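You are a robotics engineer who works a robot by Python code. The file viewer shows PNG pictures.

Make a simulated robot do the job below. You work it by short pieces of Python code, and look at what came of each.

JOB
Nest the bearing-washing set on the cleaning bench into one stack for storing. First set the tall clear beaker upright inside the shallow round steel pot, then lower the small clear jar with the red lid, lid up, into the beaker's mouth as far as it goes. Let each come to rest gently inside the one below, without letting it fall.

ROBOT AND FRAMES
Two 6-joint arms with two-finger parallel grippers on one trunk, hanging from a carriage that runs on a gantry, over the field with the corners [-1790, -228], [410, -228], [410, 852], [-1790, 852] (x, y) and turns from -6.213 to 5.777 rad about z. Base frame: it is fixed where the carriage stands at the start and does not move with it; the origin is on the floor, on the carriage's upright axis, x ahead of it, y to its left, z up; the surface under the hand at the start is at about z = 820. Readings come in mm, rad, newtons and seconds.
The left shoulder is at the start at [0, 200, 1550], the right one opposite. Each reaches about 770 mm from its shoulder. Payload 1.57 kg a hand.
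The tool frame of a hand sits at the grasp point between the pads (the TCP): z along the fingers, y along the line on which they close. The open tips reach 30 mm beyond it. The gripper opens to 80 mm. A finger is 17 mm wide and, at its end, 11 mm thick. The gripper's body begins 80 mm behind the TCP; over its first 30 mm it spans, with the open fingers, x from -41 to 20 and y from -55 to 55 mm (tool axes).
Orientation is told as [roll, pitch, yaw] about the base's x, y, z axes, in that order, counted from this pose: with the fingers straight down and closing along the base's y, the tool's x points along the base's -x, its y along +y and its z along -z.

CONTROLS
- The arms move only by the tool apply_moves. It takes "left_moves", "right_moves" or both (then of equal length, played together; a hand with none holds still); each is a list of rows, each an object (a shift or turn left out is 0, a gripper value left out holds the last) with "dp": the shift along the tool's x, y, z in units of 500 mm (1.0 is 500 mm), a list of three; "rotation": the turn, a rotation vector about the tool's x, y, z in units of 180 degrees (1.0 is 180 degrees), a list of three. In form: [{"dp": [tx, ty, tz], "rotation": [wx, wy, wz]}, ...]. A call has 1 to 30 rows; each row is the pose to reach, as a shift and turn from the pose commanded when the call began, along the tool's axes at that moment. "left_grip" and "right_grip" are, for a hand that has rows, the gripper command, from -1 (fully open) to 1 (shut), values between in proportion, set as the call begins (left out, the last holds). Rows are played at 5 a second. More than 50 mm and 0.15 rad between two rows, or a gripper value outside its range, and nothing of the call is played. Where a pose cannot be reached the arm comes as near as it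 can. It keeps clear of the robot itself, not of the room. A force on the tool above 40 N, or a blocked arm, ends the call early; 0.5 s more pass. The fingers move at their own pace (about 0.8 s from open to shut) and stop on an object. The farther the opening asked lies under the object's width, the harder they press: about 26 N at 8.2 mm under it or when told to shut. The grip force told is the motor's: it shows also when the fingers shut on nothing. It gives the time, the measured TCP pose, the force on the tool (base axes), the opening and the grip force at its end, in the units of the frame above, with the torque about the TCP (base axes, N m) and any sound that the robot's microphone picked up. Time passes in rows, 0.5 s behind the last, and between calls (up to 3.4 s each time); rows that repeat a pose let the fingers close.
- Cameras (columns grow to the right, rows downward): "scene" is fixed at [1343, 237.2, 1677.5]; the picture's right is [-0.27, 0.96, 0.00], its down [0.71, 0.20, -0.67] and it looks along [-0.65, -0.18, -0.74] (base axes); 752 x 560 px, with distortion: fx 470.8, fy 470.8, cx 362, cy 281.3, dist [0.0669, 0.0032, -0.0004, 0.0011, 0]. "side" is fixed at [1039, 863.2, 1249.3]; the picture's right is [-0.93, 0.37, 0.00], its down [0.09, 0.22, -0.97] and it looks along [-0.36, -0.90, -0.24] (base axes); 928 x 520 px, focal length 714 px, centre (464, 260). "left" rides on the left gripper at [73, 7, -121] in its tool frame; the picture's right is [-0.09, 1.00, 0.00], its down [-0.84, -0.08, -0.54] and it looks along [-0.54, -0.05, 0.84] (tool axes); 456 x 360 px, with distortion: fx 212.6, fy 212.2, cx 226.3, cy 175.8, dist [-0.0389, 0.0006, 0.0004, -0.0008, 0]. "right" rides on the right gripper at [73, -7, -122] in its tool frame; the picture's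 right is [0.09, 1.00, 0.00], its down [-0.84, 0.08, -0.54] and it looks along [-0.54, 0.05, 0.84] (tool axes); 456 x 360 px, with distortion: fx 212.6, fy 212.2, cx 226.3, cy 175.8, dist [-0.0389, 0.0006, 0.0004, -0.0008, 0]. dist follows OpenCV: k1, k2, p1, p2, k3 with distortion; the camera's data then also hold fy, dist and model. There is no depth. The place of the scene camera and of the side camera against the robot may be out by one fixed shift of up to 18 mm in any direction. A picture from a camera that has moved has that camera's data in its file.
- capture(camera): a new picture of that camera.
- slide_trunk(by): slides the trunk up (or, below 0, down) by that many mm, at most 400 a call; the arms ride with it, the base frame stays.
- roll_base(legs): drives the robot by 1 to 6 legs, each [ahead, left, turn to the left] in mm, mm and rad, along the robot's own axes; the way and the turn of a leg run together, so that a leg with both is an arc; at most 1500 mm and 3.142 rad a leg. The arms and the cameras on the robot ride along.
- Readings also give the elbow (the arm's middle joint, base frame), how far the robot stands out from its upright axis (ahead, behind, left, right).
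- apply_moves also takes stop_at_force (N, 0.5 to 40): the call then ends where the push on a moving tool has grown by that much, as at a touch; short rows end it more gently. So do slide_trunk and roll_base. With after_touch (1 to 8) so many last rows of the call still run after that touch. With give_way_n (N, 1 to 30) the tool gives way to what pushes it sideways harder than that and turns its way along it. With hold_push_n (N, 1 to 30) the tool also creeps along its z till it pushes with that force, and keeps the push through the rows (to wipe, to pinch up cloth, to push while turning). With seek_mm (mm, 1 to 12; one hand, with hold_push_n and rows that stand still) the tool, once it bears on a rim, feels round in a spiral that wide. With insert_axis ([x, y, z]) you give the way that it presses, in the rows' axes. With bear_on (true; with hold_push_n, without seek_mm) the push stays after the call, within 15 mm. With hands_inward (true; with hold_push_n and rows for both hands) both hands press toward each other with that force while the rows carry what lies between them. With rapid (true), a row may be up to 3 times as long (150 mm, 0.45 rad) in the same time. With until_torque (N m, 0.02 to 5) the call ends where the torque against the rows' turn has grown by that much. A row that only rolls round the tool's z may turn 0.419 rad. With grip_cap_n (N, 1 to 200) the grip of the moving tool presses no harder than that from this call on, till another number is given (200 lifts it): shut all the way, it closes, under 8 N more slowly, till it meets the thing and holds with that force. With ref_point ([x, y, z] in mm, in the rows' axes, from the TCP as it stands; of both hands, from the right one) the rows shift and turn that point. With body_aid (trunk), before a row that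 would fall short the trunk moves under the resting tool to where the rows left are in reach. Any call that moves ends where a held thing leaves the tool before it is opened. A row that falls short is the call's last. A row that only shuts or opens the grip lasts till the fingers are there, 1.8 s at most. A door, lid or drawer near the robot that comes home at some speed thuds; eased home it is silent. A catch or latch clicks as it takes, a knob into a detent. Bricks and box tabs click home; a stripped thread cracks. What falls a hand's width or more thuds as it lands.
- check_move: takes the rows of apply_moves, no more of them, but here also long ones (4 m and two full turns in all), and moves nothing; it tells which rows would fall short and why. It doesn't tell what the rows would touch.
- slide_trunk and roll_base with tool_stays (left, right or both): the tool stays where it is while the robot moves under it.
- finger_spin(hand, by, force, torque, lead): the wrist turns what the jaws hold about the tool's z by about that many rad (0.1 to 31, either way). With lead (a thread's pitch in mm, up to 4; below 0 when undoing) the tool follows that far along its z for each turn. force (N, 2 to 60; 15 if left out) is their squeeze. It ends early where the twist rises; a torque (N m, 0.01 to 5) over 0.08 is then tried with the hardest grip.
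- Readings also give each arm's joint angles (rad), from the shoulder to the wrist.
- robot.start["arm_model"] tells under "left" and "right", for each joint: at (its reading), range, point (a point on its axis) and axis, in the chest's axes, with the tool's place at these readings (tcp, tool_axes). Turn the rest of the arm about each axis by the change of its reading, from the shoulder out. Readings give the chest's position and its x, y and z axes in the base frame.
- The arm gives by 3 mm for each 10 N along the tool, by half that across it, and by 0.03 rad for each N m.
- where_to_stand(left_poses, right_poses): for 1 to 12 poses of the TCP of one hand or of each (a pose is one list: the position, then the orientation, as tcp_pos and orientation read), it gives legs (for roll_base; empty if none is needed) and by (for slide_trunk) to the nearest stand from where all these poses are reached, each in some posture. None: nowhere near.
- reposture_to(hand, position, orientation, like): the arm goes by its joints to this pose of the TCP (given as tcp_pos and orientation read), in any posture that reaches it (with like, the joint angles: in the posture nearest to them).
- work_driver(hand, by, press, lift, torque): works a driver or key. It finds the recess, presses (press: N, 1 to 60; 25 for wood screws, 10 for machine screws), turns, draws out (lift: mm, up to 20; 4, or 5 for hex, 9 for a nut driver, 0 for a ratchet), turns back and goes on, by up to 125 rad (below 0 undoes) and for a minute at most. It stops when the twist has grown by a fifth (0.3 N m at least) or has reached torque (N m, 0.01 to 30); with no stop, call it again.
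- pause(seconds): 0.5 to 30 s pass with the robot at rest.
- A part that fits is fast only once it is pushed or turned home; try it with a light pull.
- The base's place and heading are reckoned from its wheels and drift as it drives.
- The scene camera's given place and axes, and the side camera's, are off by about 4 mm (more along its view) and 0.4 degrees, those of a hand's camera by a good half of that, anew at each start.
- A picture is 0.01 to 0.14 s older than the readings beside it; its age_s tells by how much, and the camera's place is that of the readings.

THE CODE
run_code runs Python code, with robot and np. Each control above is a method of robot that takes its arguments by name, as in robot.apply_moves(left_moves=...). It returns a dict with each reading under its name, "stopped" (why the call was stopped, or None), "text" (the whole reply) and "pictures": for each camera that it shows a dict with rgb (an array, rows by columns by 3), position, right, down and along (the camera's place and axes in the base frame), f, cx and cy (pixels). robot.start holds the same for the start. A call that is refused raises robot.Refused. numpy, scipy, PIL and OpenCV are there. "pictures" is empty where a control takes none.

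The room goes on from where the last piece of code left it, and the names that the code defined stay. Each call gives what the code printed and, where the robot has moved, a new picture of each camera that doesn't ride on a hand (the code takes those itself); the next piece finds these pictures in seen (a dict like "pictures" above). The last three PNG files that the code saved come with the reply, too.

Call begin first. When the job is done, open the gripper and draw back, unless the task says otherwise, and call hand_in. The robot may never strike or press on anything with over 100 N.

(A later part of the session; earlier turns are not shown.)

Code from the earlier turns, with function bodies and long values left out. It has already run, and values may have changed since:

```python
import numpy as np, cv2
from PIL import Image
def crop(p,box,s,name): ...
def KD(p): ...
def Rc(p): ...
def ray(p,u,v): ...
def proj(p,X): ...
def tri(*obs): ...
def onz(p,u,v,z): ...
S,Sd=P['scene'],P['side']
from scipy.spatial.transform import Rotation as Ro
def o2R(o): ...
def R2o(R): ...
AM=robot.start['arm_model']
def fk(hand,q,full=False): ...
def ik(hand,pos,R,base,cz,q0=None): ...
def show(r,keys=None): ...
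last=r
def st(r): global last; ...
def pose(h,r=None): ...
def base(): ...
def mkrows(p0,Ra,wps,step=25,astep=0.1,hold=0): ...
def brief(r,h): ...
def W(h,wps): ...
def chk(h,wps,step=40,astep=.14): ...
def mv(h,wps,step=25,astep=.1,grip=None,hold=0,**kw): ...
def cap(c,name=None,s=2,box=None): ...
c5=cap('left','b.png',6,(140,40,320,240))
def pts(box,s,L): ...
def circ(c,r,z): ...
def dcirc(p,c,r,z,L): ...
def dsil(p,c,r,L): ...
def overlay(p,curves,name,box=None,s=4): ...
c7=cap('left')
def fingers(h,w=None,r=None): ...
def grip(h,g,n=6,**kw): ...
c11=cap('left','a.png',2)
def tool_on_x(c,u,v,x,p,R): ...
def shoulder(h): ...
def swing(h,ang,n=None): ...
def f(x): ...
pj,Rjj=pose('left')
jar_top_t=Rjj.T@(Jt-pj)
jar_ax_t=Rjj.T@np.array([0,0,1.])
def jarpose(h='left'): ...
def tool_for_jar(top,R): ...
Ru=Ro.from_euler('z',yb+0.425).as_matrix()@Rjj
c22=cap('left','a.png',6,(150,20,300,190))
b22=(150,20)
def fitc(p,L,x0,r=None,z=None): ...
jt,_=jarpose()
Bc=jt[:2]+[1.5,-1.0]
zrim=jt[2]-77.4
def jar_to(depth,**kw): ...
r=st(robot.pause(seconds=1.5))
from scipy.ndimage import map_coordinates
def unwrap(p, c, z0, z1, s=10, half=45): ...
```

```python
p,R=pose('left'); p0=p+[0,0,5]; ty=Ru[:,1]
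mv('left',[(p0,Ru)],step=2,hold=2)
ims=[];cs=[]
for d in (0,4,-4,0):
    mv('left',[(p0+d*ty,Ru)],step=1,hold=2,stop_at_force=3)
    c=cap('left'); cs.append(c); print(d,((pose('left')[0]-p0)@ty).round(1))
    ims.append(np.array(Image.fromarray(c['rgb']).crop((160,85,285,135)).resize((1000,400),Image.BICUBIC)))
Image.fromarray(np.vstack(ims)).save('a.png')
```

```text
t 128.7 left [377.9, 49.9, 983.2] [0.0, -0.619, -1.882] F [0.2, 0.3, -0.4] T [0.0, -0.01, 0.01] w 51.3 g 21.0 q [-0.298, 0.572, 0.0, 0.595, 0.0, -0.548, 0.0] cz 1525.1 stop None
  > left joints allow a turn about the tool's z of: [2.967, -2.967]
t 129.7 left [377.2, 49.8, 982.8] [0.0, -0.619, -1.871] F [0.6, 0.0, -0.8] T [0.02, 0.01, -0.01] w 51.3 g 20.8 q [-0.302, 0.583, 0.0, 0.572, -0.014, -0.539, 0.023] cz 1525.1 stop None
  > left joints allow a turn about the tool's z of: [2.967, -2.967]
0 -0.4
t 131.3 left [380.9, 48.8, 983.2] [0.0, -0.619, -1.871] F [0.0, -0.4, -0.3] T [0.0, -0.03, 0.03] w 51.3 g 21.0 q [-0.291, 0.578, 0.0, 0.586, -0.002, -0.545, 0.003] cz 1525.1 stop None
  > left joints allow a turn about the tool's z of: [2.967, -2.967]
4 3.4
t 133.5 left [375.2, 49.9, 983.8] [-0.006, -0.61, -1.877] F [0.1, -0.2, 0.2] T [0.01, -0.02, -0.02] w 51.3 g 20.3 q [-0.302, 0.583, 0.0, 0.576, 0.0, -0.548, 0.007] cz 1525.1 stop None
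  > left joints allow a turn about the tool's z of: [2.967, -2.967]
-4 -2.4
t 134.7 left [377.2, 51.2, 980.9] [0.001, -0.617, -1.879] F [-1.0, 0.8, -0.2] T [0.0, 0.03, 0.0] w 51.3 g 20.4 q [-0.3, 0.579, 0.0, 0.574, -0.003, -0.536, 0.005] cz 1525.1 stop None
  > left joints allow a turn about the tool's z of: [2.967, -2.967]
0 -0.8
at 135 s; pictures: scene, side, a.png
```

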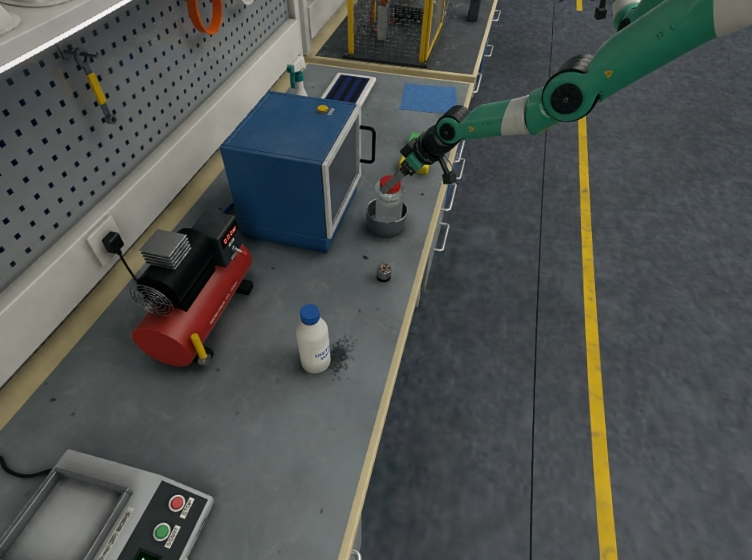

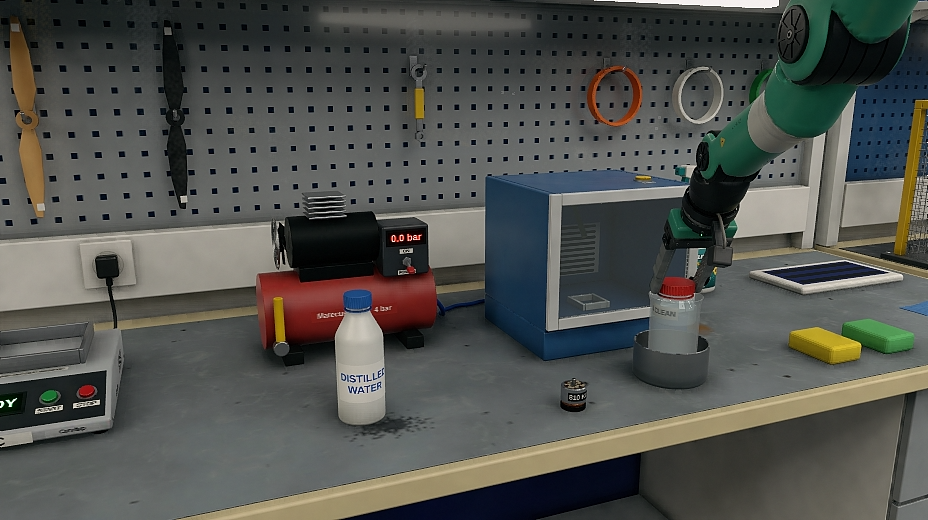

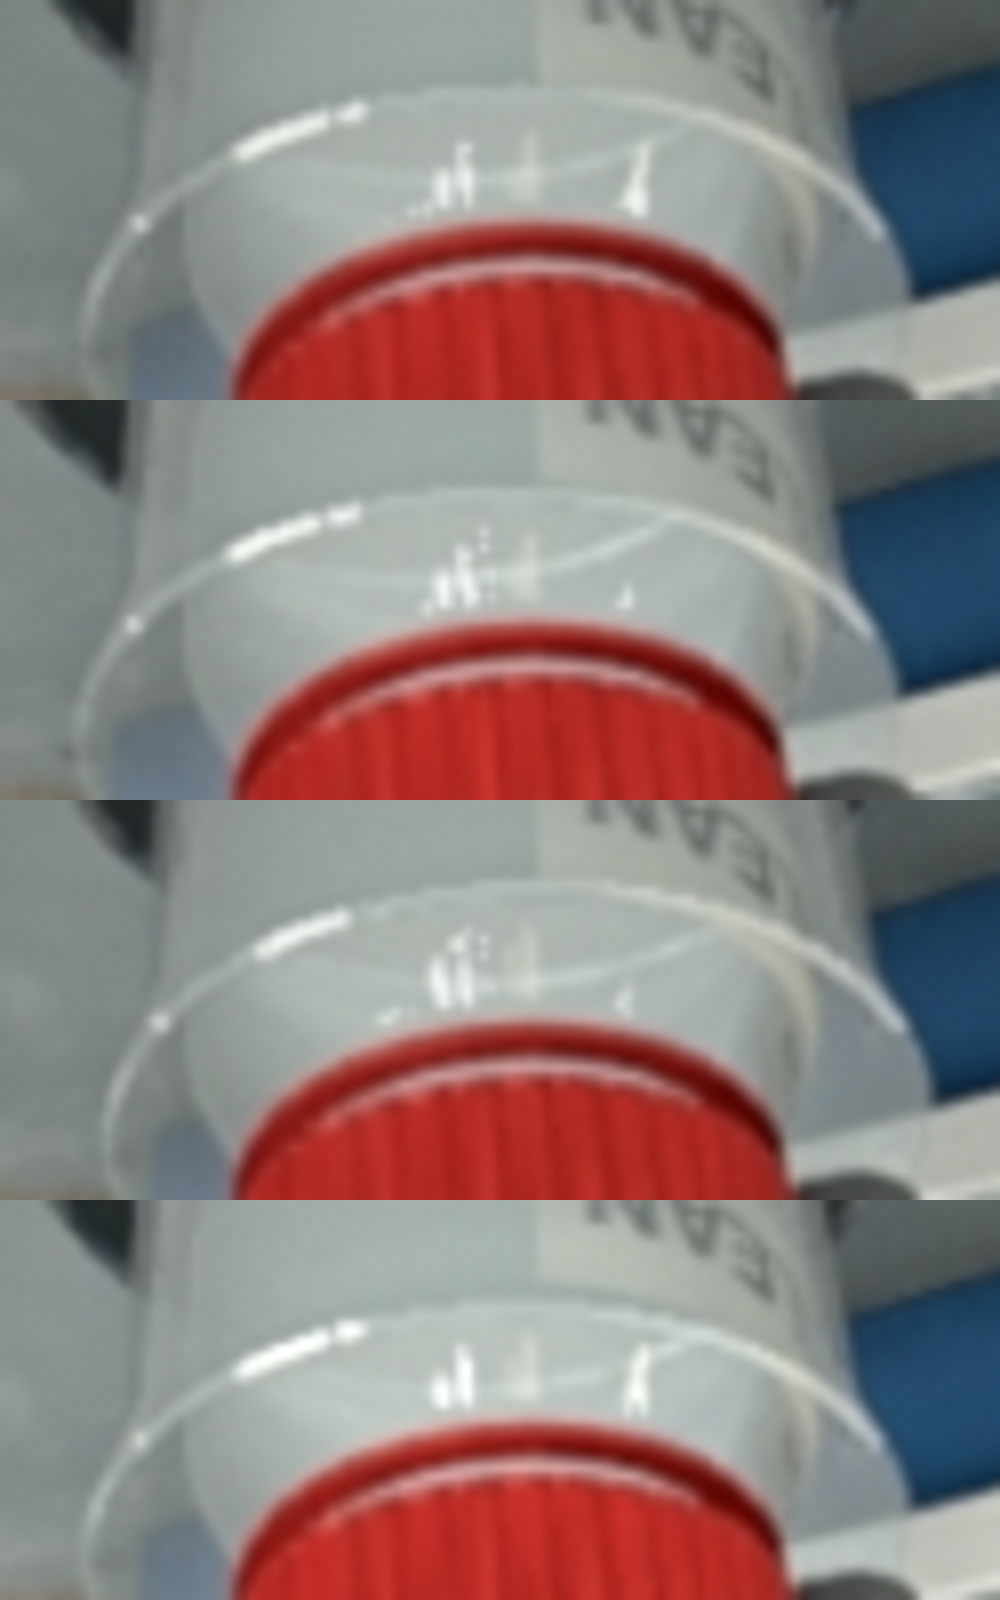

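```python
print('handle top',tri((S,374,130),(Sd,710,224)),'low',tri((S,373,160),(Sd,707,281)))
print('yellow',tri((S,416,160),(Sd,825,337)),'green',tri((S,421,140),(Sd,878,328)))
def aik(hand,pos,R,b,cz):
    m=AM[hand];Pn=np.array(m['point']);ax=np.array(m['axis']);at=np.array(m['at']);rg=np.array(m['range'])
    Rb=Ro.from_euler('z',b[2]).as_matrix(); p=Rb.T@(np.array(pos)-[b[0],b[1],cz]); Rl=Rb.T@R
    Rt0=np.array(m['tool_axes']).T; Lw=np.linalg.norm(np.array(m['tcp'])-Pn[5])
    w=p-Lw*Rl[:,2]-Pn[1]; yaw=np.arctan2(w[1],w[0]); rr=np.hypot(w[0],w[1]); d=np.hypot(rr,w[2])
    u0=(Pn[3]-Pn[1])[[0,2]];f0=(Pn[5]-Pn[3])[[0,2]];L1=np.linalg.norm(u0);L2=np.linalg.norm(f0)
    if d>L1+L2-1e-6 or d<100: return []
    e=np.arccos((d*d-L1*L1-L2*L2)/(2*L1*L2)); a1=np.arctan2(w[2],rr)-np.arctan2(L2*np.sin(e),L1+L2*np.cos(e))
    a10=np.arctan2(u0[1],u0[0]);e0=np.arctan2(f0[1],f0[0])-a10
    q=np.zeros(7);q[0]=yaw*ax[0][2];q[1]=at[1]+a1-a10;q[3]=at[3]+e-e0
    Ra=Ro.from_euler('z',yaw).as_matrix()@Ro.from_rotvec(np.array([0,-1.,0])*(a1-a10+e-e0)).as_matrix()
    fa=ax[4]*np.sign(ax[4][0]);fa/=np.linalg.norm(fa); yv=np.array([0,1.,0]); F=np.c_[np.cross(yv,fa),yv,fa]
    M=(Ra@F).T@Rl
    out=[]
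    for sg in(1,-1):
        bb=sg*np.arccos(np.clip(M[2,2],-1,1)); aa=np.arctan2(sg*M[1,2],sg*M[0,2]); cc=np.arctan2(sg*M[2,1],-sg*M[2,0])
        qq=q.copy();qq[4]=aa*np.sign(ax[4][0]);qq[5]=-bb;qq[6]=cc*np.sign(ax[6][0])
        idx=[0,1,3,4,5,6]; mg=min(np.min(qq[idx]-rg[idx,0]),np.min(rg[idx,1]-qq[idx]),e-0.3)
        out.append((qq,mg))
    return out
b,cz=base()
for h in('left','right'): print(aik(h,*pose(h),b,cz),last[h+'_joint angles'])
print(aik('left',[658.2,-54.1,910.1],o2R([0.001,-1.045,-1.485]),[338.4,555.8,-1.587],1341.5))
q=aik('right',[372,39,920],o2R([0.3,-1.3,-.8]),b,1300)[0][0];print(q,fk('right',q)[0],R2o(Ro.from_euler('z',b[2]).as_matrix()@fk('right',q)[1]))
```

```text
handle top (array([ 262.8,  -30. , 1034.4]), [3.2, 3.2]) low (array([256. , -33.1, 939.6]), [2.4, 2.4])
yellow (array([ 91.2,  62.3, 852.2]), [3.5, 3.5]) green (array([-35.6,  55. , 847.2]), [5.8, 5.8])
[(array([-0.29183778,  0.60116554,  0.        ,  0.5319832 ,  0.00754122,
       -0.51626244, -0.01321568]), np.float64(-0.019406692133612846)), (array([-0.29183778,  0.60116554,  0.        ,  0.5319832 , -3.13405143,
        0.51626244,  3.12837698]), np.float64(-0.2717114301549115))] [-0.3, 0.579, 0.0, 0.574, -0.003, -0.536, 0.005]
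[(array([ 1.29679141,  0.21188611,  0.        ,  1.76756151, -0.00711918,
       -0.96945575,  0.00520239]), np.float64(-0.00952574683172469)), (array([ 1.29679141,  0.21188611,  0.        ,  1.76756151,  3.13447347,
        0.96945575, -3.13639026]), np.float64(-0.2721334745404129))] [1.302, 0.223, 0.0, 1.752, 0.002, -0.967, -0.003]
[(array([ 0.26145311,  0.64395801,  0.        ,  0.65006405,  0.50012838,
       -0.28830045, -0.56312586]), np.float64(0.09867415171064275)), (array([ 0.26145311,  0.64395801,  0.        ,  0.65006405, -2.64146427,
        0.28830045,  2.57846679]), np.float64(0.09867415171064275))]
[-0.11619387  0.61348274  0.          0.69106606  1.44207734 -0.93743685
 -1.63299535] [ 517.48443986   41.89149784 -379.95338558] [ 0.30010742 -1.29993635 -0.80004361]
at 135 s; pictures: none, as the robot has not moved
```

```python
def boxpts(xr,yr,zr,st_=4):
    g=[np.linspace(a,b_,max(2,int(abs(b_-a)/st_)+1)) for a,b_ in(xr,yr,zr)]
    X=np.stack(np.meshgrid(*g,indexing='ij'),-1); m=np.zeros(X.shape[:3],bool)
    m[[0,-1]]=1;m[:,[0,-1]]=1;m[:,:,[0,-1]]=1
    return X[m]
def handpts(w,h,parts=False):
    F=[];
    for sg in(-1,1):
        F.append(boxpts((-8.5,8.5),(sg*w/2,sg*(w/2+11)),(-8,30),3)); F.append(boxpts((-10,10),(sg*w/2,sg*(w/2+15)),(-80,-8),5))
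    B=[boxpts((-41,20),(-57,57),(-112,-80),8)]
    a=np.linspace(0,2*np.pi,24,endpoint=False)
    B.append(np.array([[45*np.cos(t),45*np.sin(t),z] for t in a for z in np.arange(-265,-110,12)]))
    cy=7 if h=='left' else -7
    B.append(boxpts((58,104),(cy-20,cy+20),(-155,-108),8)); B.append(boxpts((30,70),(cy-8,cy+8),(-170,-130),8))
    return (np.vstack(F),np.vstack(B)) if parts else np.vstack(F+B)
a_=np.linspace(0,2*np.pi,72,endpoint=False)
BK=np.array([[(34.8+1.6*z/115+(3*(z-115)/11 if z>115 else 0))*np.cos(t),(34.8+1.6*z/115+(3*(z-115)/11 if z>115 else 0))*np.sin(t),z] for t in a_ for z in np.linspace(0,126,43)]+[[r*np.cos(t),r*np.sin(t),0] for t in a_ for r in np.arange(2,34,3)])
PC=np.array([372.5,39.5]); ZF=823.5; ZR=876.
def dpot(X,PC_=None):
    r=np.linalg.norm(X[:,:2]-(PC if PC_ is None else PC_),axis=1)
    dr=np.abs(r-53.5)-1.8; dz=X[:,2]-ZR
    return np.where((dr>0)&(dz>0),np.hypot(dr,dz),np.maximum(dr,dz))
def dbox(X,lo,hi):
    d=np.maximum(np.array(lo)-X,X-np.array(hi)); return np.linalg.norm(np.maximum(d,0),axis=1)+np.minimum(d.max(1),0)
def denv(X):
    return dict(bench=dbox(X,(-900,-600,0),(1500,160,820)).min(),oven=dbox(X,(240,-330,820),(525,-66,1095)).min(),handle=dbox(X,(245,-70,925),(268,-22,1045)).min(),
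      motor=dbox(X,(541,58,820),(582,98,868)).min(),sponge=dbox(X,(-90,20,820),(145,100,853)).min(),bottle=dbox(X,(795,-45,820),(877,37,995)).min())
def Rtilt(phi,t): return Ro.from_rotvec(t*np.array([-np.sin(phi),np.cos(phi),0])).as_matrix()
def h1_in_beaker(az,beta,hg,back):
    R=o2R([0,-beta,az]); return np.array([0,0,hg])-back*R[:,2],R
def place(phi,t,extra=None,clr=3.5):
    Q=Rtilt(phi,t); u=np.array([np.cos(phi),np.sin(phi),0]); Bq=BK@Q.T; X=Bq if extra is None else np.vstack([Bq,extra@Q.T])
    z0=ZF-Bq[:,2].min()
    X=X[X[:,2]+z0<ZR+10]
    for dz in np.arange(3,60,1.):
        ss=np.arange(-50,10,1.); c=np.array([dpot(X+np.r_[PC,z0+dz]+s*u).min() for s in ss])
        if c.max()>=clr: 
            s=ss[c.argmax()]; return np.r_[PC,z0+dz]+s*u,ZR-ZF-dz,s
phi=np.radians(50)
for t in (47,55,62,68):
    print(t,'bare',place(phi,np.radians(t))[1:],end=' | ')
    for psi in (45,70,90):
        pt,Rt=h1_in_beaker(phi-np.radians(psi),1.35,100,12)
        print(psi,place(phi,np.radians(t),handpts(72,'right',1)[0]@Rt.T+pt)[1:],end=' ')
    print()
```

```text
47 bare (np.float64(42.5), np.float64(-24.0)) | 45 (np.float64(42.5), np.float64(-24.0)) 70 (np.float64(42.5), np.float64(-24.0)) 90 (np.float64(42.5), np.float64(-24.0)) 
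55 bare (np.float64(36.5), np.float64(-29.0)) | 45 (np.float64(36.5), np.float64(-29.0)) 70 (np.float64(36.5), np.float64(-29.0)) 90 (np.float64(36.5), np.float64(-29.0)) 
62 bare (np.float64(30.5), np.float64(-32.0)) | 45 (np.float64(30.5), np.float64(-32.0)) 70 (np.float64(30.5), np.float64(-32.0)) 90 (np.float64(30.5), np.float64(-32.0)) 
68 bare (np.float64(24.5), np.float64(-36.0)) | 45 (np.float64(24.5), np.float64(-36.0)) 70 (np.float64(24.5), np.float64(-36.0)) 90 (np.float64(24.5), np.float64(-36.0))
at 135 s; pictures: none, as the robot has not moved
```

```python
TH=np.radians([0,10,20,30,40,47,55,62,68])
PL={}
for t in TH:
    o,hh,s=place(0.,t); PL[t]=(s,o[2]); print(np.degrees(t).round(),hh,s,o[2].round(1))
def bpose(phi,t):
    s=np.interp(t,TH,[PL[k][0] for k in TH]); z=np.interp(t,TH,[PL[k][1] for k in TH])
    return np.r_[PC+s*np.array([np.cos(phi),np.sin(phi)]),z],Rtilt(phi,t)
def branch_margin(h,poses,b,cz):
    best=(-9,None)
    sol=[aik(h,p,R,b,cz) for p,R in poses]
    if any(len(s)==0 for s in sol): return best
    for k in(0,1):
        m=min(min(s[k][1],abs(s[k][0][5])-.15) for s in sol)
        qs=np.array([s[k][0] for s in sol])
        if np.abs(np.diff(qs,axis=0)).max()>1.5: continue
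        if m>best[0]: best=(m,k)
    return best
HR=handpts(72,'right'); HL=handpts(52,'left')
def h1poses(phi,psi,beta):
    pt,Rt=h1_in_beaker(phi-psi,beta,100,12); out=[]
    for t in TH:
        o,Q=bpose(phi,t); out.append((o+Q@pt,Q@Rt))
    hd=np.array([np.cos(phi-psi),np.sin(phi-psi),0])
    return [(out[0][0]-70*hd,out[0][1])]+out
def h2pose(phi,t,gam,depth):
    o,Q=bpose(phi,t); R=Q@Ro.from_euler('z',phi+np.pi+gam+0.425).as_matrix()@Rjj
    top=o+Q@[0,0,125+58.5-depth]; return top-R@jar_top_t,R
def pushpose(phi,t,gam,al,s):
    o,Q=bpose(phi,t); R=Q@o2R([0,-al,phi+np.pi+gam]); return o+Q@[0,0,s]-30*R[:,2],R
b=base()[0]; res=[]
for phid in (30,45,60,75,90):
  phi=np.radians(phid)
  for psid in (60,75,90,105):
    H1=h1poses(phi,np.radians(psid),1.35)
    e1=min(min(denv(HR@R.T+p).values()) for p,R in H1)
    for gd in (-135,-90,-45,0):
      H2=[h2pose(phi,TH[-1],np.radians(gd),d) for d in(-40,0,42)]
      e2=min(min(denv(HL@R.T+p).values()) for p,R in H2)
      H3=[pushpose(phi,TH[-1],np.radians(gd),.15,s) for s in(160,60)]
      for cz_ in (1200,1250,1300,1350,1400):
        m1=branch_margin('right',H1,b,cz_);m2=branch_margin('left',H2,b,cz_);m3=branch_margin('left',H3,b,cz_)
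        res.append((min(m1[0],m2[0],m3[0]),phid,psid,gd,cz_,m1[1],m2[1],m3[1],round(e1),round(e2)))
res.sort(key=lambda x:-x[0])
for x in res[:25]: print(round(x[0],2),x[1:])
```

```text
0.0 49.5 0.0 826.5
10.0 49.5 -5.0 832.5
20.0 49.5 -10.0 838.4
30.0 49.5 -15.0 843.9
40.0 47.5 -21.0 850.9
47.0 42.5 -24.0 859.0
55.0 36.5 -29.0 868.0
62.0 30.5 -32.0 876.2
68.0 24.5 -36.0 883.8
0.43 (60, 90, -45, 1250, 1, 1, 1, 31, 18)
0.42 (60, 90, 0, 1250, 1, 1, 1, 31, 34)
0.31 (90, 105, 0, 1200, 1, 1, 1, 2, 74)
0.31 (60, 90, -45, 1300, 1, 1, 1, 31, 18)
0.31 (60, 90, 0, 1300, 1, 1, 1, 31, 34)
0.29 (60, 75, -45, 1200, 1, 1, 1, 2, 18)
0.29 (60, 90, -45, 1200, 1, 1, 1, 31, 18)
0.28 (60, 90, -90, 1300, 1, 1, 1, 31, 73)
0.26 (75, 105, -45, 1250, 1, 1, 0, 18, 33)
0.25 (60, 105, -90, 1300, 1, 1, 1, 18, 73)
0.25 (60, 105, -45, 1300, 1, 1, 1, 18, 18)
0.25 (60, 105, 0, 1300, 1, 1, 1, 18, 34)
0.25 (45, 75, 0, 1300, 1, 1, 1, 31, -3)
0.25 (60, 75, 0, 1200, 1, 1, 1, 2, 34)
0.25 (60, 90, 0, 1200, 1, 1, 1, 31, 34)
0.23 (30, 90, 0, 1200, 0, 1, 1, 31, -25)
0.23 (60, 90, -90, 1250, 1, 1, 1, 31, 73)
0.21 (60, 105, -45, 1200, 1, 1, 1, 18, 18)
0.21 (60, 105, 0, 1200, 1, 1, 1, 18, 34)
0.21 (60, 105, -90, 1250, 1, 1, 1, 18, 73)
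0.21 (60, 105, -45, 1250, 1, 1, 1, 18, 18)
0.21 (60, 105, 0, 1250, 1, 1, 1, 18, 34)
0.2 (75, 105, 0, 1250, 1, 1, 0, 18, 60)
0.2 (30, 90, 0, 1250, 0, 1, 1, 31, -25)
0.2 (30, 105, 0, 1250, 1, 1, 1, 21, -25)
at 135 s; pictures: none, as the robot has not moved
```

```python
from scipy.spatial import cKDTree
phi=np.radians(60);gam=np.radians(-90);CZ=1290
H1=h1poses(phi,np.radians(90),1.35)
for p,R in H1: print(p.round(),R2o(R).round(2),aik('right',p,R,b,CZ)[1][0].round(2),{k:round(v) for k,v in denv(HR@R.T+p).items()})
T1=cKDTree(HR@H1[-1][1].T+H1[-1][0])
for p,R in [h2pose(phi,TH[-1],gam,d) for d in(-90,-40,0,42)]+[pushpose(phi,TH[-1],gam,.15,s) for s in(160,60)]:
    print(p.round(),R2o(R).round(2),aik('left',p,R,b,CZ)[1][0].round(2),round(min(denv(HL@R.T+p).values())),round(T1.query(HL@R.T+p)[0].min()))
p,R=pose('left')
mv('left',[(tool_for_jar([373,39.5,zrim+58.5+12],Ru),Ru)],step=3,stop_at_force=3)
c25=cap('left','a.png',3)
```

```text
[302.  80. 929.] [-0.   -1.35 -0.52] [ 0.05  0.35  0.    1.2  -1.81  1.12  1.66] {'bench': 31, 'oven': 90, 'handle': 59, 'motor': 198, 'sponge': 34, 'bottle': 448}
[362.  45. 929.] [-0.   -1.35 -0.52] [-0.1   0.51  0.    0.94 -1.75  0.94  1.57] {'bench': 31, 'oven': 55, 'handle': 53, 'motor': 139, 'sponge': 55, 'bottle': 384}
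[369.  56. 934.] [-0.68 -1.29  0.13] [-0.13  0.42  0.    1.1  -1.81  0.89  1.5 ] {'bench': 35, 'oven': 66, 'handle': 68, 'motor': 134, 'sponge': 58, 'bottle': 379}
[375.  67. 935.] [-1.03 -1.16  0.47] [-0.17  0.36  0.    1.2  -1.84  0.83  1.39] {'bench': 37, 'oven': 77, 'handle': 83, 'motor': 128, 'sponge': 63, 'bottle': 375}
[381.  77. 933.] [-1.21 -1.01  0.63] [-0.2   0.3   0.    1.26 -1.84  0.76  1.23] {'bench': 39, 'oven': 87, 'handle': 97, 'motor': 121, 'sponge': 68, 'bottle': 372}
[385.  84. 929.] [-1.32 -0.84  0.71] [-0.23  0.26  0.    1.28 -1.81  0.69  1.03] {'bench': 42, 'oven': 97, 'handle': 111, 'motor': 115, 'sponge': 73, 'bottle': 370}
[388.  90. 929.] [-1.37 -0.73  0.75] [-0.25  0.24  0.    1.3  -1.78  0.65  0.88] {'bench': 46, 'oven': 105, 'handle': 114, 'motor': 113, 'sponge': 78, 'bottle': 369}
[390.  93. 927.] [-1.42 -0.59  0.78] [-0.27  0.22  0.    1.29 -1.71  0.61  0.68] {'bench': 52, 'oven': 111, 'handle': 113, 'motor': 112, 'sponge': 82, 'bottle': 370}
[392.  96. 924.] [-1.45 -0.48  0.8 ] [-0.28  0.21  0.    1.28 -1.63  0.58  0.48] {'bench': 53, 'oven': 118, 'handle': 113, 'motor': 112, 'sponge': 83, 'bottle': 370}
[392.  97. 922.] [-1.48 -0.37  0.81] [-0.29  0.21  0.    1.25 -1.54  0.56  0.29] {'bench': 49, 'oven': 122, 'handle': 112, 'motor': 113, 'sponge': 82, 'bottle': 371}
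[498. 234. 992.] [ 1.25 -0.22  2.04] [ 0.6   0.1   0.    1.91 -1.78  1.88  0.6 ] 144 128
[475. 193. 973.] [ 1.25 -0.22  2.04] [ 0.47  0.15  0.    1.76 -1.85  1.74  0.54] 111 90
[457. 161. 958.] [ 1.25 -0.22  2.04] [ 0.38  0.22  0.    1.6  -1.88  1.62  0.48] 92 58
[437. 128. 943.] [ 1.25 -0.22  2.04] [ 0.29  0.3   0.    1.41 -1.9   1.51  0.4 ] 73 18
[446. 158. 955.] [ 1.19 -0.06  2.48] [ 0.2  -0.08  0.    2.02 -2.24  1.13  0.72] 89 48
[400.  78. 917.] [ 1.19 -0.06  2.48] [ 0.    0.15  0.    1.59 -2.26  0.86  0.67] 51 0
t 138.7 left [377.6, 50.6, 1033.0] [-0.008, -0.624, -1.874] F [-0.2, 0.0, 0.2] T [0.0, -0.02, 0.03] w 51.3 g 20.4 q [-0.297, 0.452, 0.0, 1.037, 0.007, -0.866, 0.0] cz 1525.1 stop None
  > left joints allow a turn about the tool's z of: [2.967, -2.967]
at 139 s; pictures: scene, side, a.png
```

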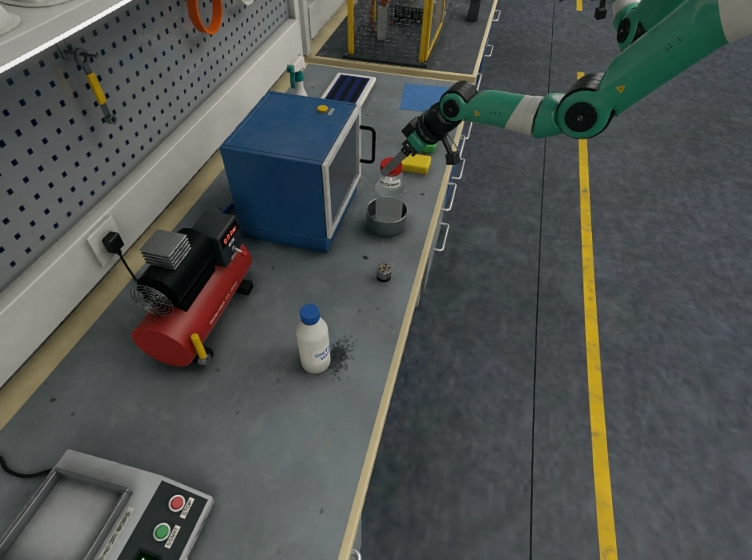

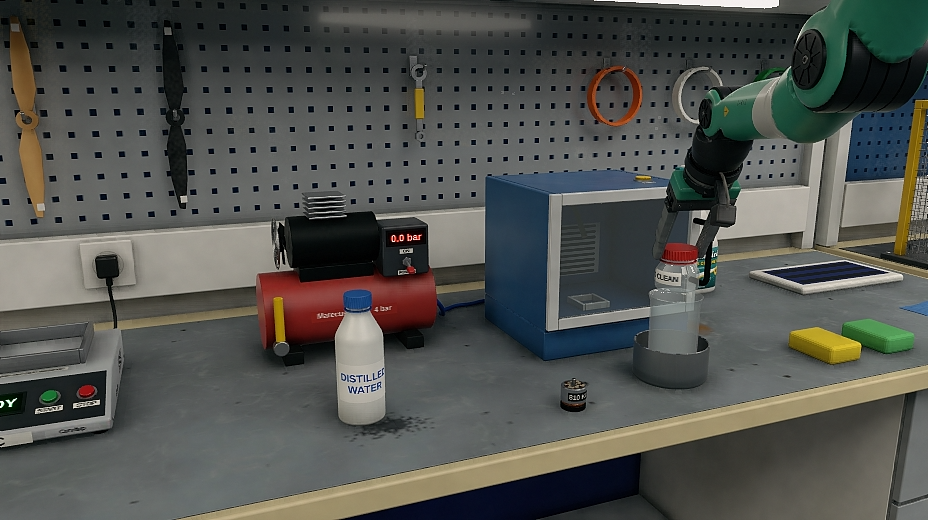

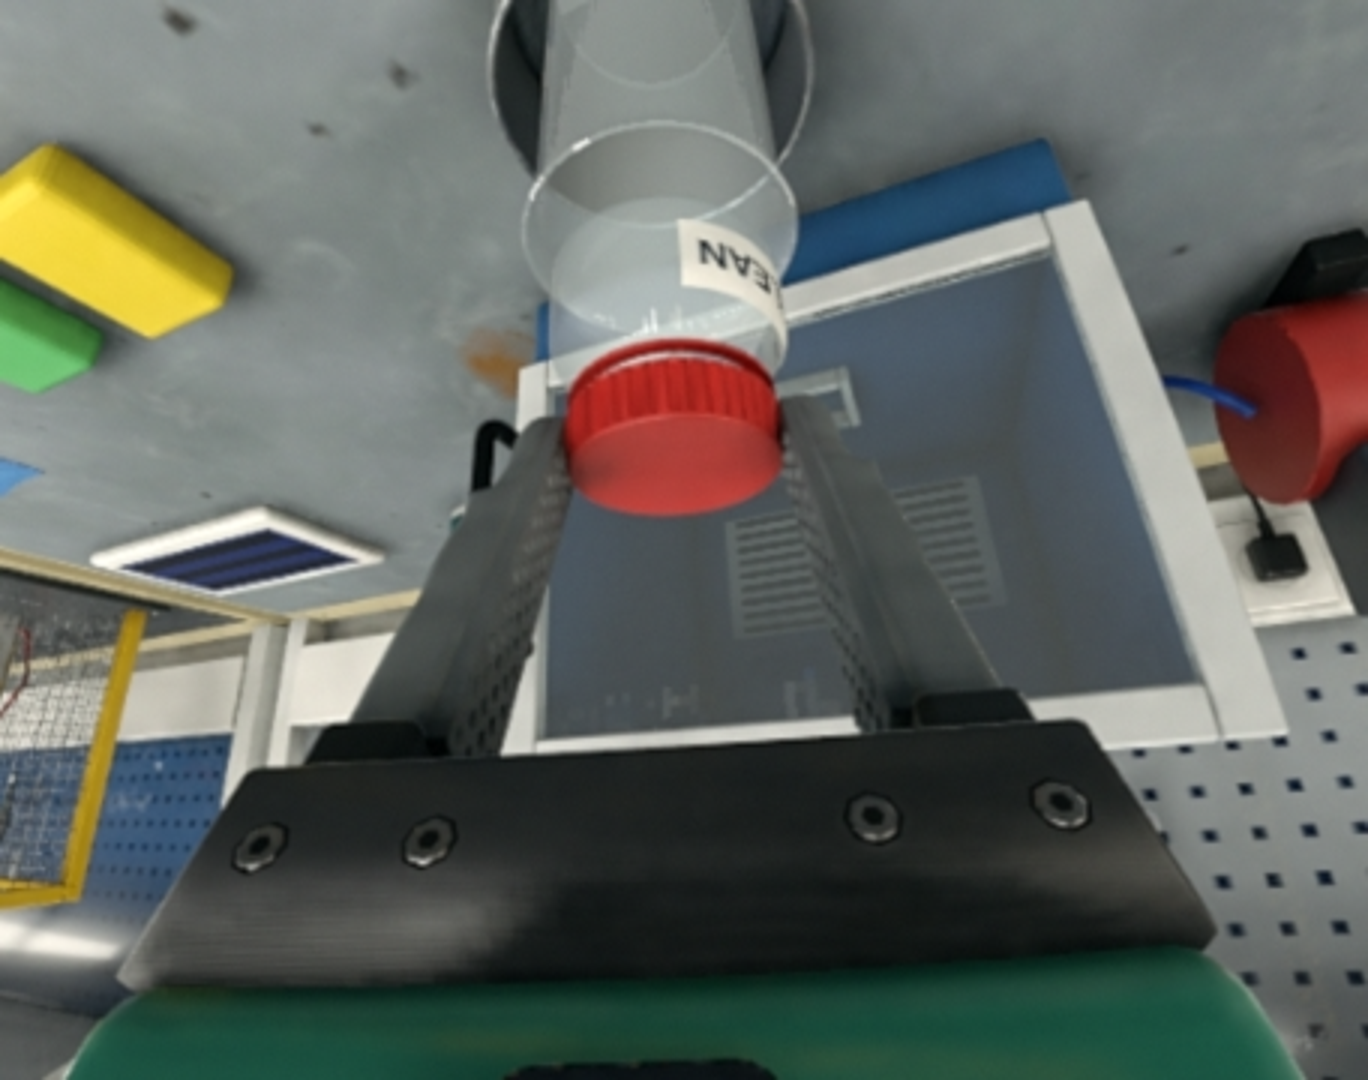

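```python
rim25=pts((0,0),3,[(523,228),(798,215),(660,121),(585,143),(740,140),(545,281),(785,265)])
pot25=pts((0,0),3,[(489,70),(812,62),(500,10),(800,5),(505,130),(528,167),(797,133),(778,165),(660,224),(720,212),(600,216)])
print('beaker',fitc(c25,rim25,[372,39,38],z=947),'pot',fitc(c25,pot25,[372,39,54],z=874),fitc(c25,pot25,[372,39,874],r=54))
pot22=pts(b22,6,[(88,30),(100,100),(175,208),(718,20),(700,110),(655,185),(430,306),(330,297),(540,280)])
print('pot22',fitc(c22,pot22,[372,39,54],z=874))
r=st(robot.slide_trunk(by=60)); brief(r,'left')
b,cz=base(); dz=np.array([0,0,cz-CZ])
def simj(h,q1,n=9,pts_=None):
    q0=np.array(last[h+'_joint angles']); b,cz=base(); Rb=Ro.from_euler('z',b[2]).as_matrix(); c=np.array([b[0],b[1],cz])
    for s in np.linspace(0,1,n):
        T,Rt=fk(h,q0+(q1-q0)*s); T=Rb@T+c;Rt=Rb@Rt
        print('  ',T.round(),Rt[:,2].round(2),round(min(denv((HL if h=='left' else HR)@Rt.T+T).values())), (np.degrees(np.arccos((Rt@jar_ax_t)[2])).round() if h=='left' else ''))
pL,RL=h2pose(phi,TH[-1],gam,-70); pL=pL+[40,0,10]
qL=aik('left',pL+dz,RL,b,cz)[1][0]; print(qL.round(2)); simj('left',qL)
pR,RR=H1[0]; pR=pR+[-25,25,30]
qR=aik('right',pR+dz,RR,b,cz)[1][0]; print(qR.round(2)); simj('right',qR)
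```

```text
beaker (array([372.2,  43. ,  38.3]), np.float64(0.88)) pot (array([369.5,  37.9,  53.9]), np.float64(0.61)) (array([369.4,  37.6, 873.5]), np.float64(0.61))
pot22 (array([369.2,  39.1,  53.9]), np.float64(0.67))
t 140.2 left [377.9, 50.1, 1092.4] [-0.008, -0.624, -1.874] F [0.3, 0.2, -0.8] T [0.02, 0.01, 0.0] w 51.3 g 20.8 q [-0.297, 0.454, 0.0, 1.033, 0.007, -0.864, -0.002] cz 1587.0 stop None
[ 0.65  0.2   0.    1.79 -1.77  1.92  0.57]
code40:13: RuntimeWarning: invalid value encountered in arccos
  print('  ',T.round(),Rt[:,2].round(2),round(min(denv((HL if h=='left' else HR)@Rt.T+T).values())), (np.degrees(np.arccos((Rt@jar_ax_t)[2])).round() if h=='left' else ''))
   [ 375.   54. 1094.] [-0.18 -0.56 -0.81] 86 nan
   [ 449.  -21. 1173.] [-0.06 -0.86 -0.5 ] 58 26.0
   [ 509.  -50. 1271.] [ 0.   -0.99 -0.11] 154 50.0
   [ 540.  -37. 1361.] [-0.06 -0.97  0.24] 188 72.0
   [ 540.    3. 1420.] [-0.25 -0.85  0.46] 243 90.0
   [ 523.   53. 1436.] [-0.5  -0.72  0.48] 287 99.0
   [ 506.  103. 1410.] [-0.73 -0.6   0.32] 308 98.0
   [ 506.  156. 1355.] [-0.87 -0.49  0.02] 302 86.0
   [ 529.  218. 1292.] [-0.88 -0.36 -0.31] 316 68.0
[ 0.13  0.26  0.    1.47 -1.86  1.24  1.82]
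   [-367.  424. 1240.] [-0.82 -0.22 -0.53] 451 
   [-378.  373. 1287.] [-0.92 -0.24 -0.3 ] 463 
   [-359.  301. 1339.] [-0.93 -0.36 -0.03] 451 
   [-304.  215. 1385.] [-0.8  -0.56  0.2 ] 448 
   [-211.  131. 1412.] [-0.54 -0.77  0.35] 426 
   [ -87.   67. 1411.] [-0.16 -0.91  0.38] 409 
   [  49.   38. 1381.] [ 0.26 -0.93  0.27] 320 
   [ 178.   52. 1325.] [ 0.62 -0.78  0.06] 247 
   [ 277.  105. 1256.] [ 0.84 -0.49 -0.22] 187
at 140 s; pictures: scene, side
```

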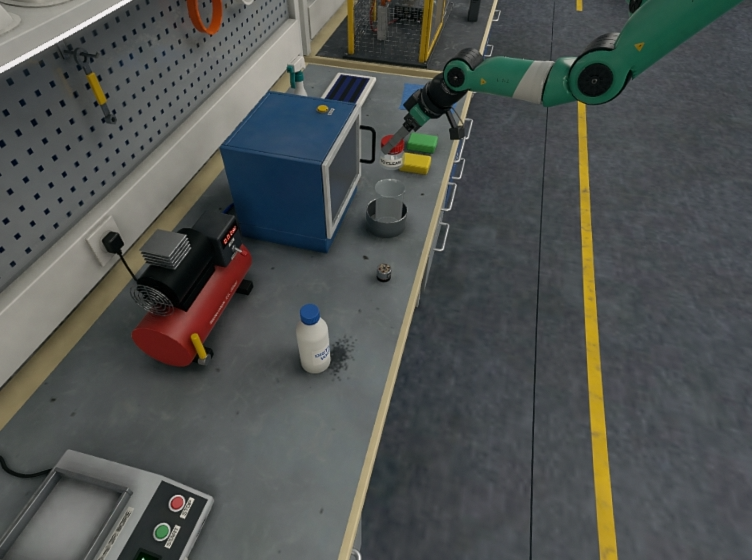

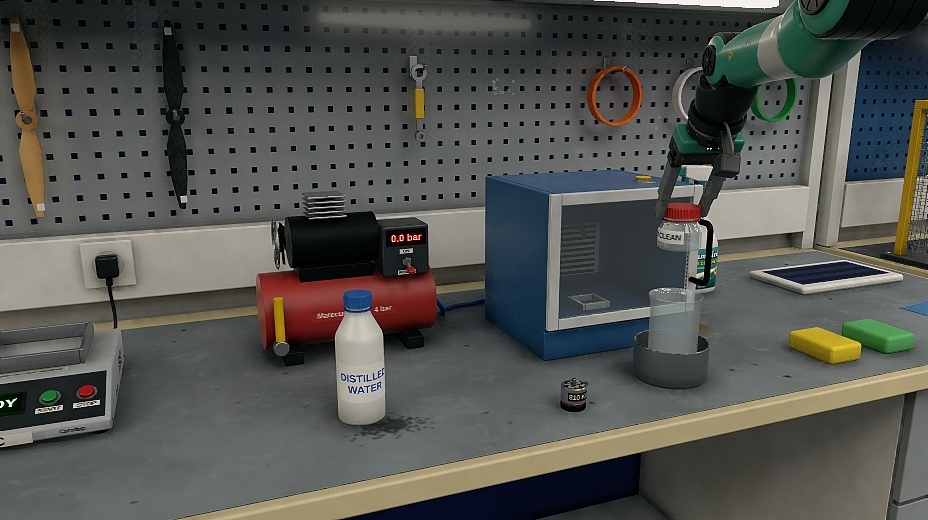

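```python
def q2pose(h,q):
    b,cz=base(); Rb=Ro.from_euler('z',b[2]).as_matrix(); T,Rt=fk(h,q); U,_,Vt=np.linalg.svd(Rb@Rt)
    return Rb@T+[b[0],b[1],cz],U@Vt
def repost(h,q):
    p,R=q2pose(h,q)
    r=st(robot.reposture_to(hand=h,position=p.tolist(),orientation=R2o(R).tolist(),like=list(map(float,q)))); brief(r,h); return r
w=swing('left',0.9); r=chk('left',w,45)
if 'every row' in r['text']:
    mv('left',w,step=45,astep=.14)
    qB=np.array([0.65,0.25,0,1.3,-1.5,0.35,1.3])
    simj('left',qB,6)
```

```text
13 every row is in reach
t 143.3 left [833.6, 120.9, 1094.8] [-0.005, -0.624, -0.969] F [0.3, -1.6, -1.0] T [-0.01, 0.01, 0.0] w 51.3 g 20.4 q [0.616, 0.435, 0.0, 1.07, 0.009, -0.881, -0.007] cz 1587.1 stop None
  > left joints allow a turn about the tool's z of: [2.967, -2.967]
   [ 831.  126. 1095.] [ 0.33 -0.48 -0.81] 92 0.0
   [ 885.  124. 1136.] [ 0.58 -0.53 -0.61] 124 17.0
   [ 908.  115. 1191.] [ 0.7  -0.62 -0.36] 178 34.0
   [ 897.   98. 1240.] [ 0.67 -0.73 -0.13] 215 48.0
   [ 858.   79. 1268.] [ 0.51 -0.86  0.01] 215 56.0
   [ 803.   66. 1265.] [ 0.29 -0.96  0.  ] 213 56.0
at 143 s; pictures: scene, side
```

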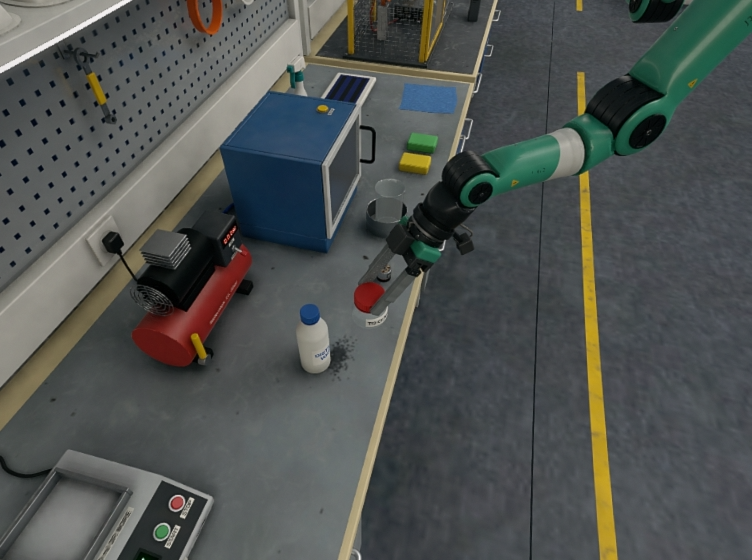

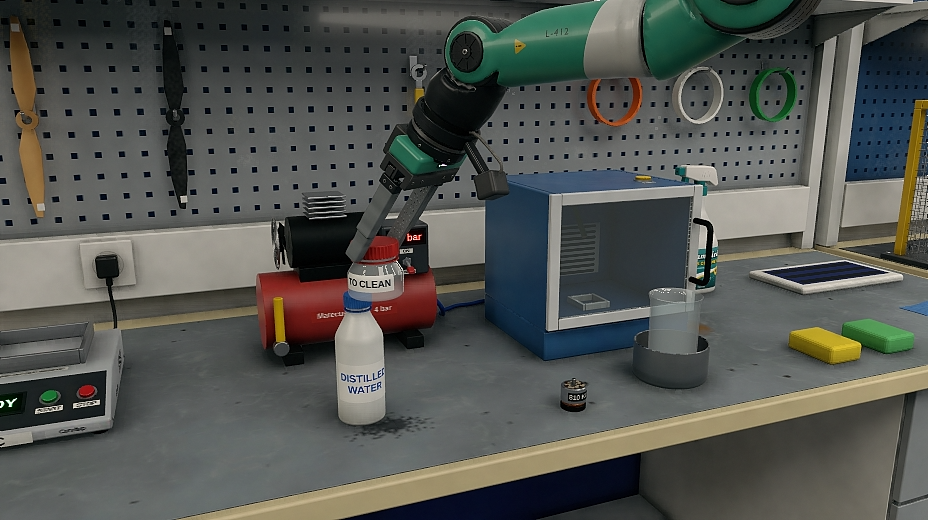

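```python
repost('left',qB)
simj('left',qL,5)
repost('left',qL)
c26=cap('left','a.png',2)
```

```text
Traceback (most recent call last):
  File "code42", line 2, in <module>
    repost('left',qB)
    ~~~~~~^^^^^^^^^^^
  File "code41", line 7, in repost
    r=st(robot.reposture_to(hand=h,position=p.tolist(),orientation=R2o(R).tolist(),like=list(map(float,q)))); brief(r,h); return r
         ~~~~~~~~~~~~~~~~~~^^^^^^^^^^^^^^^^^^^^^^^^^^^^^^^^^^^^^^^^^^^^^^^^^^^^^^^^^^^^^^^^^^^^^^^^^^^^^^^^
Refused: it found no way there; nothing moved
at 143 s; pictures: scene, side
```

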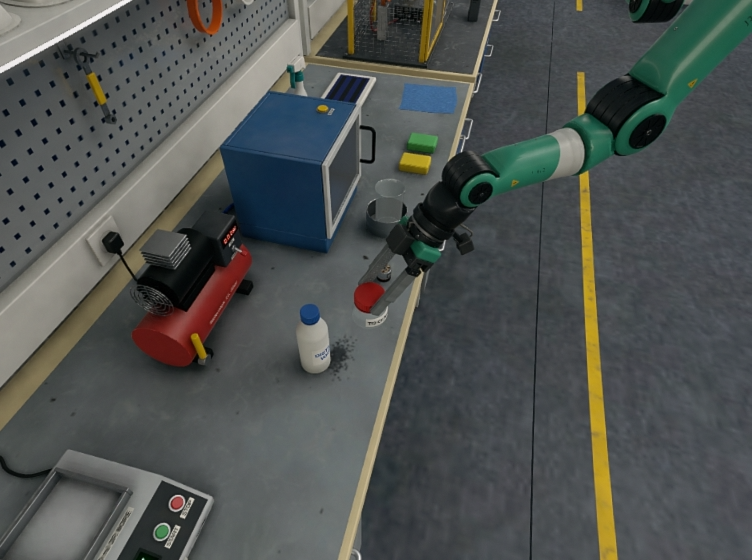

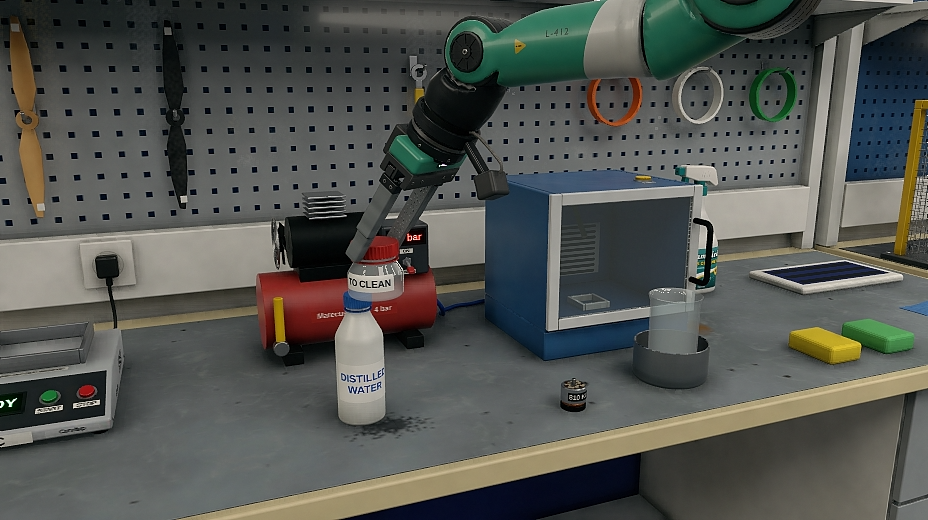

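```python
qRb=np.array([0.6,0.25,0,1.4,-1.5,0.35,1.5]); simj('right',qRb,5)
repost('right',qRb); repost('right',qR)
```

```text
[-367.  424. 1241.] [-0.82 -0.22 -0.53] 451 
   [-381.  372. 1282.] [-0.94 -0.2  -0.27] 452 
   [-350.  275. 1327.] [-0.92 -0.39  0.01] 427 
   [-261.  156. 1344.] [-0.68 -0.71  0.17] 396 
   [-119.   59. 1309.] [-0.25 -0.96  0.1 ] 346 
Traceback (most recent call last):
  File "code43", line 3, in <module>
    repost('right',qRb); repost('right',qR)
    ~~~~~~^^^^^^^^^^^^^
  File "code41", line 7, in repost
    r=st(robot.reposture_to(hand=h,position=p.tolist(),orientation=R2o(R).tolist(),like=list(map(float,q)))); brief(r,h); return r
         ~~~~~~~~~~~~~~~~~~^^^^^^^^^^^^^^^^^^^^^^^^^^^^^^^^^^^^^^^^^^^^^^^^^^^^^^^^^^^^^^^^^^^^^^^^^^^^^^^^
Refused: it found no way there; nothing moved
at 143 s; pictures: scene, side
```

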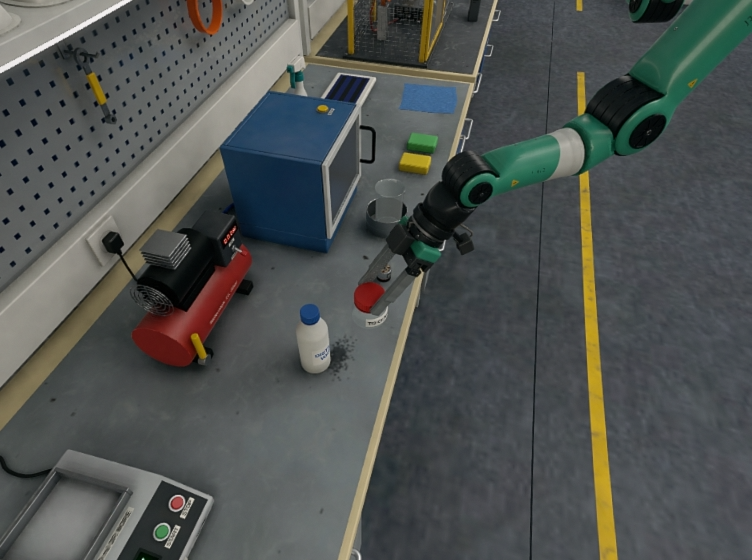

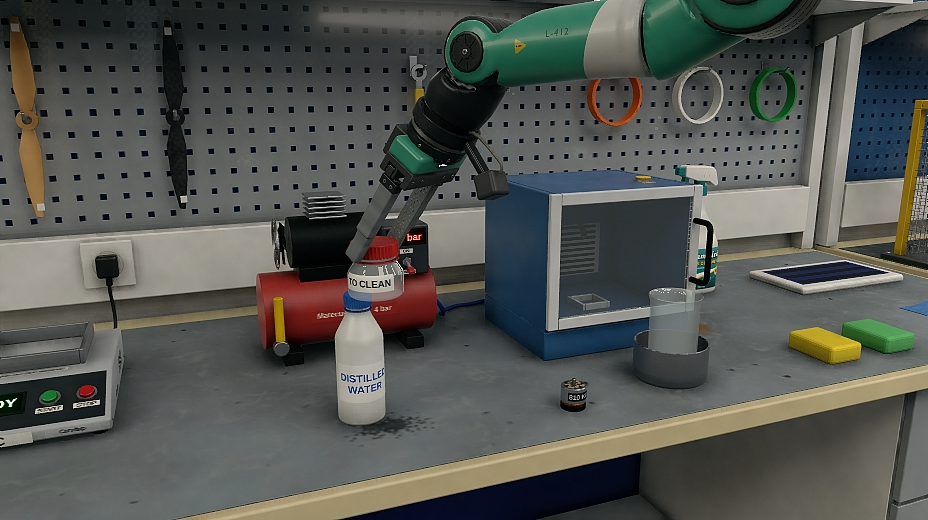

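```python
def jpath(h,qs,dq=0.09):
    q0=np.array(last[h+'_joint angles'],float); w=[]
    for q1 in qs:
        q1=np.array(q1,float); pa,Ra=q2pose(h,q0); 
        fine=[q2pose(h,q0+(q1-q0)*s) for s in np.linspace(0,1,41)]
        L=sum(np.linalg.norm(a[0]-b_[0]) for a,b_ in zip(fine,fine[1:])); A=sum(Ro.from_matrix(a[1].T@b_[1]).magnitude() for a,b_ in zip(fine,fine[1:]))
        n=int(np.ceil(max(L/30,A/dq,np.abs(q1-q0).max()/0.13)))
        w+=[q2pose(h,q0+(q1-q0)*i/n) for i in range(1,n+1)]; q0=q1
    return w
w=jpath('left',[[0.65,0.2,0,1.1,0,0.35,0]]); print(len(w)); r=chk('left',w,48,.148)
if 'every row' in r['text']:
    mv('left',w,step=48,astep=.148,hold=2)
    w=jpath('left',[[0.65,0.2,0,1.15,-1.5,0.45,1.3]]); print(len(w)); r=chk('left',w,48,.148)
```

```text
12
12 every row is in reach
t 146.4 left [851.8, 127.2, 1218.6] [3.112, -1.489, 2.237] F [-0.2, -0.8, -0.1] T [0.0, 0.01, 0.03] w 51.3 g 20.4 q [0.651, 0.171, 0.0, 1.136, -0.007, 0.346, 0.003] cz 1587.1 stop None
  > left joints allow a turn about the tool's z of: [2.967, -2.967]
12
12 every row is in reach
at 146 s; pictures: scene, side
```

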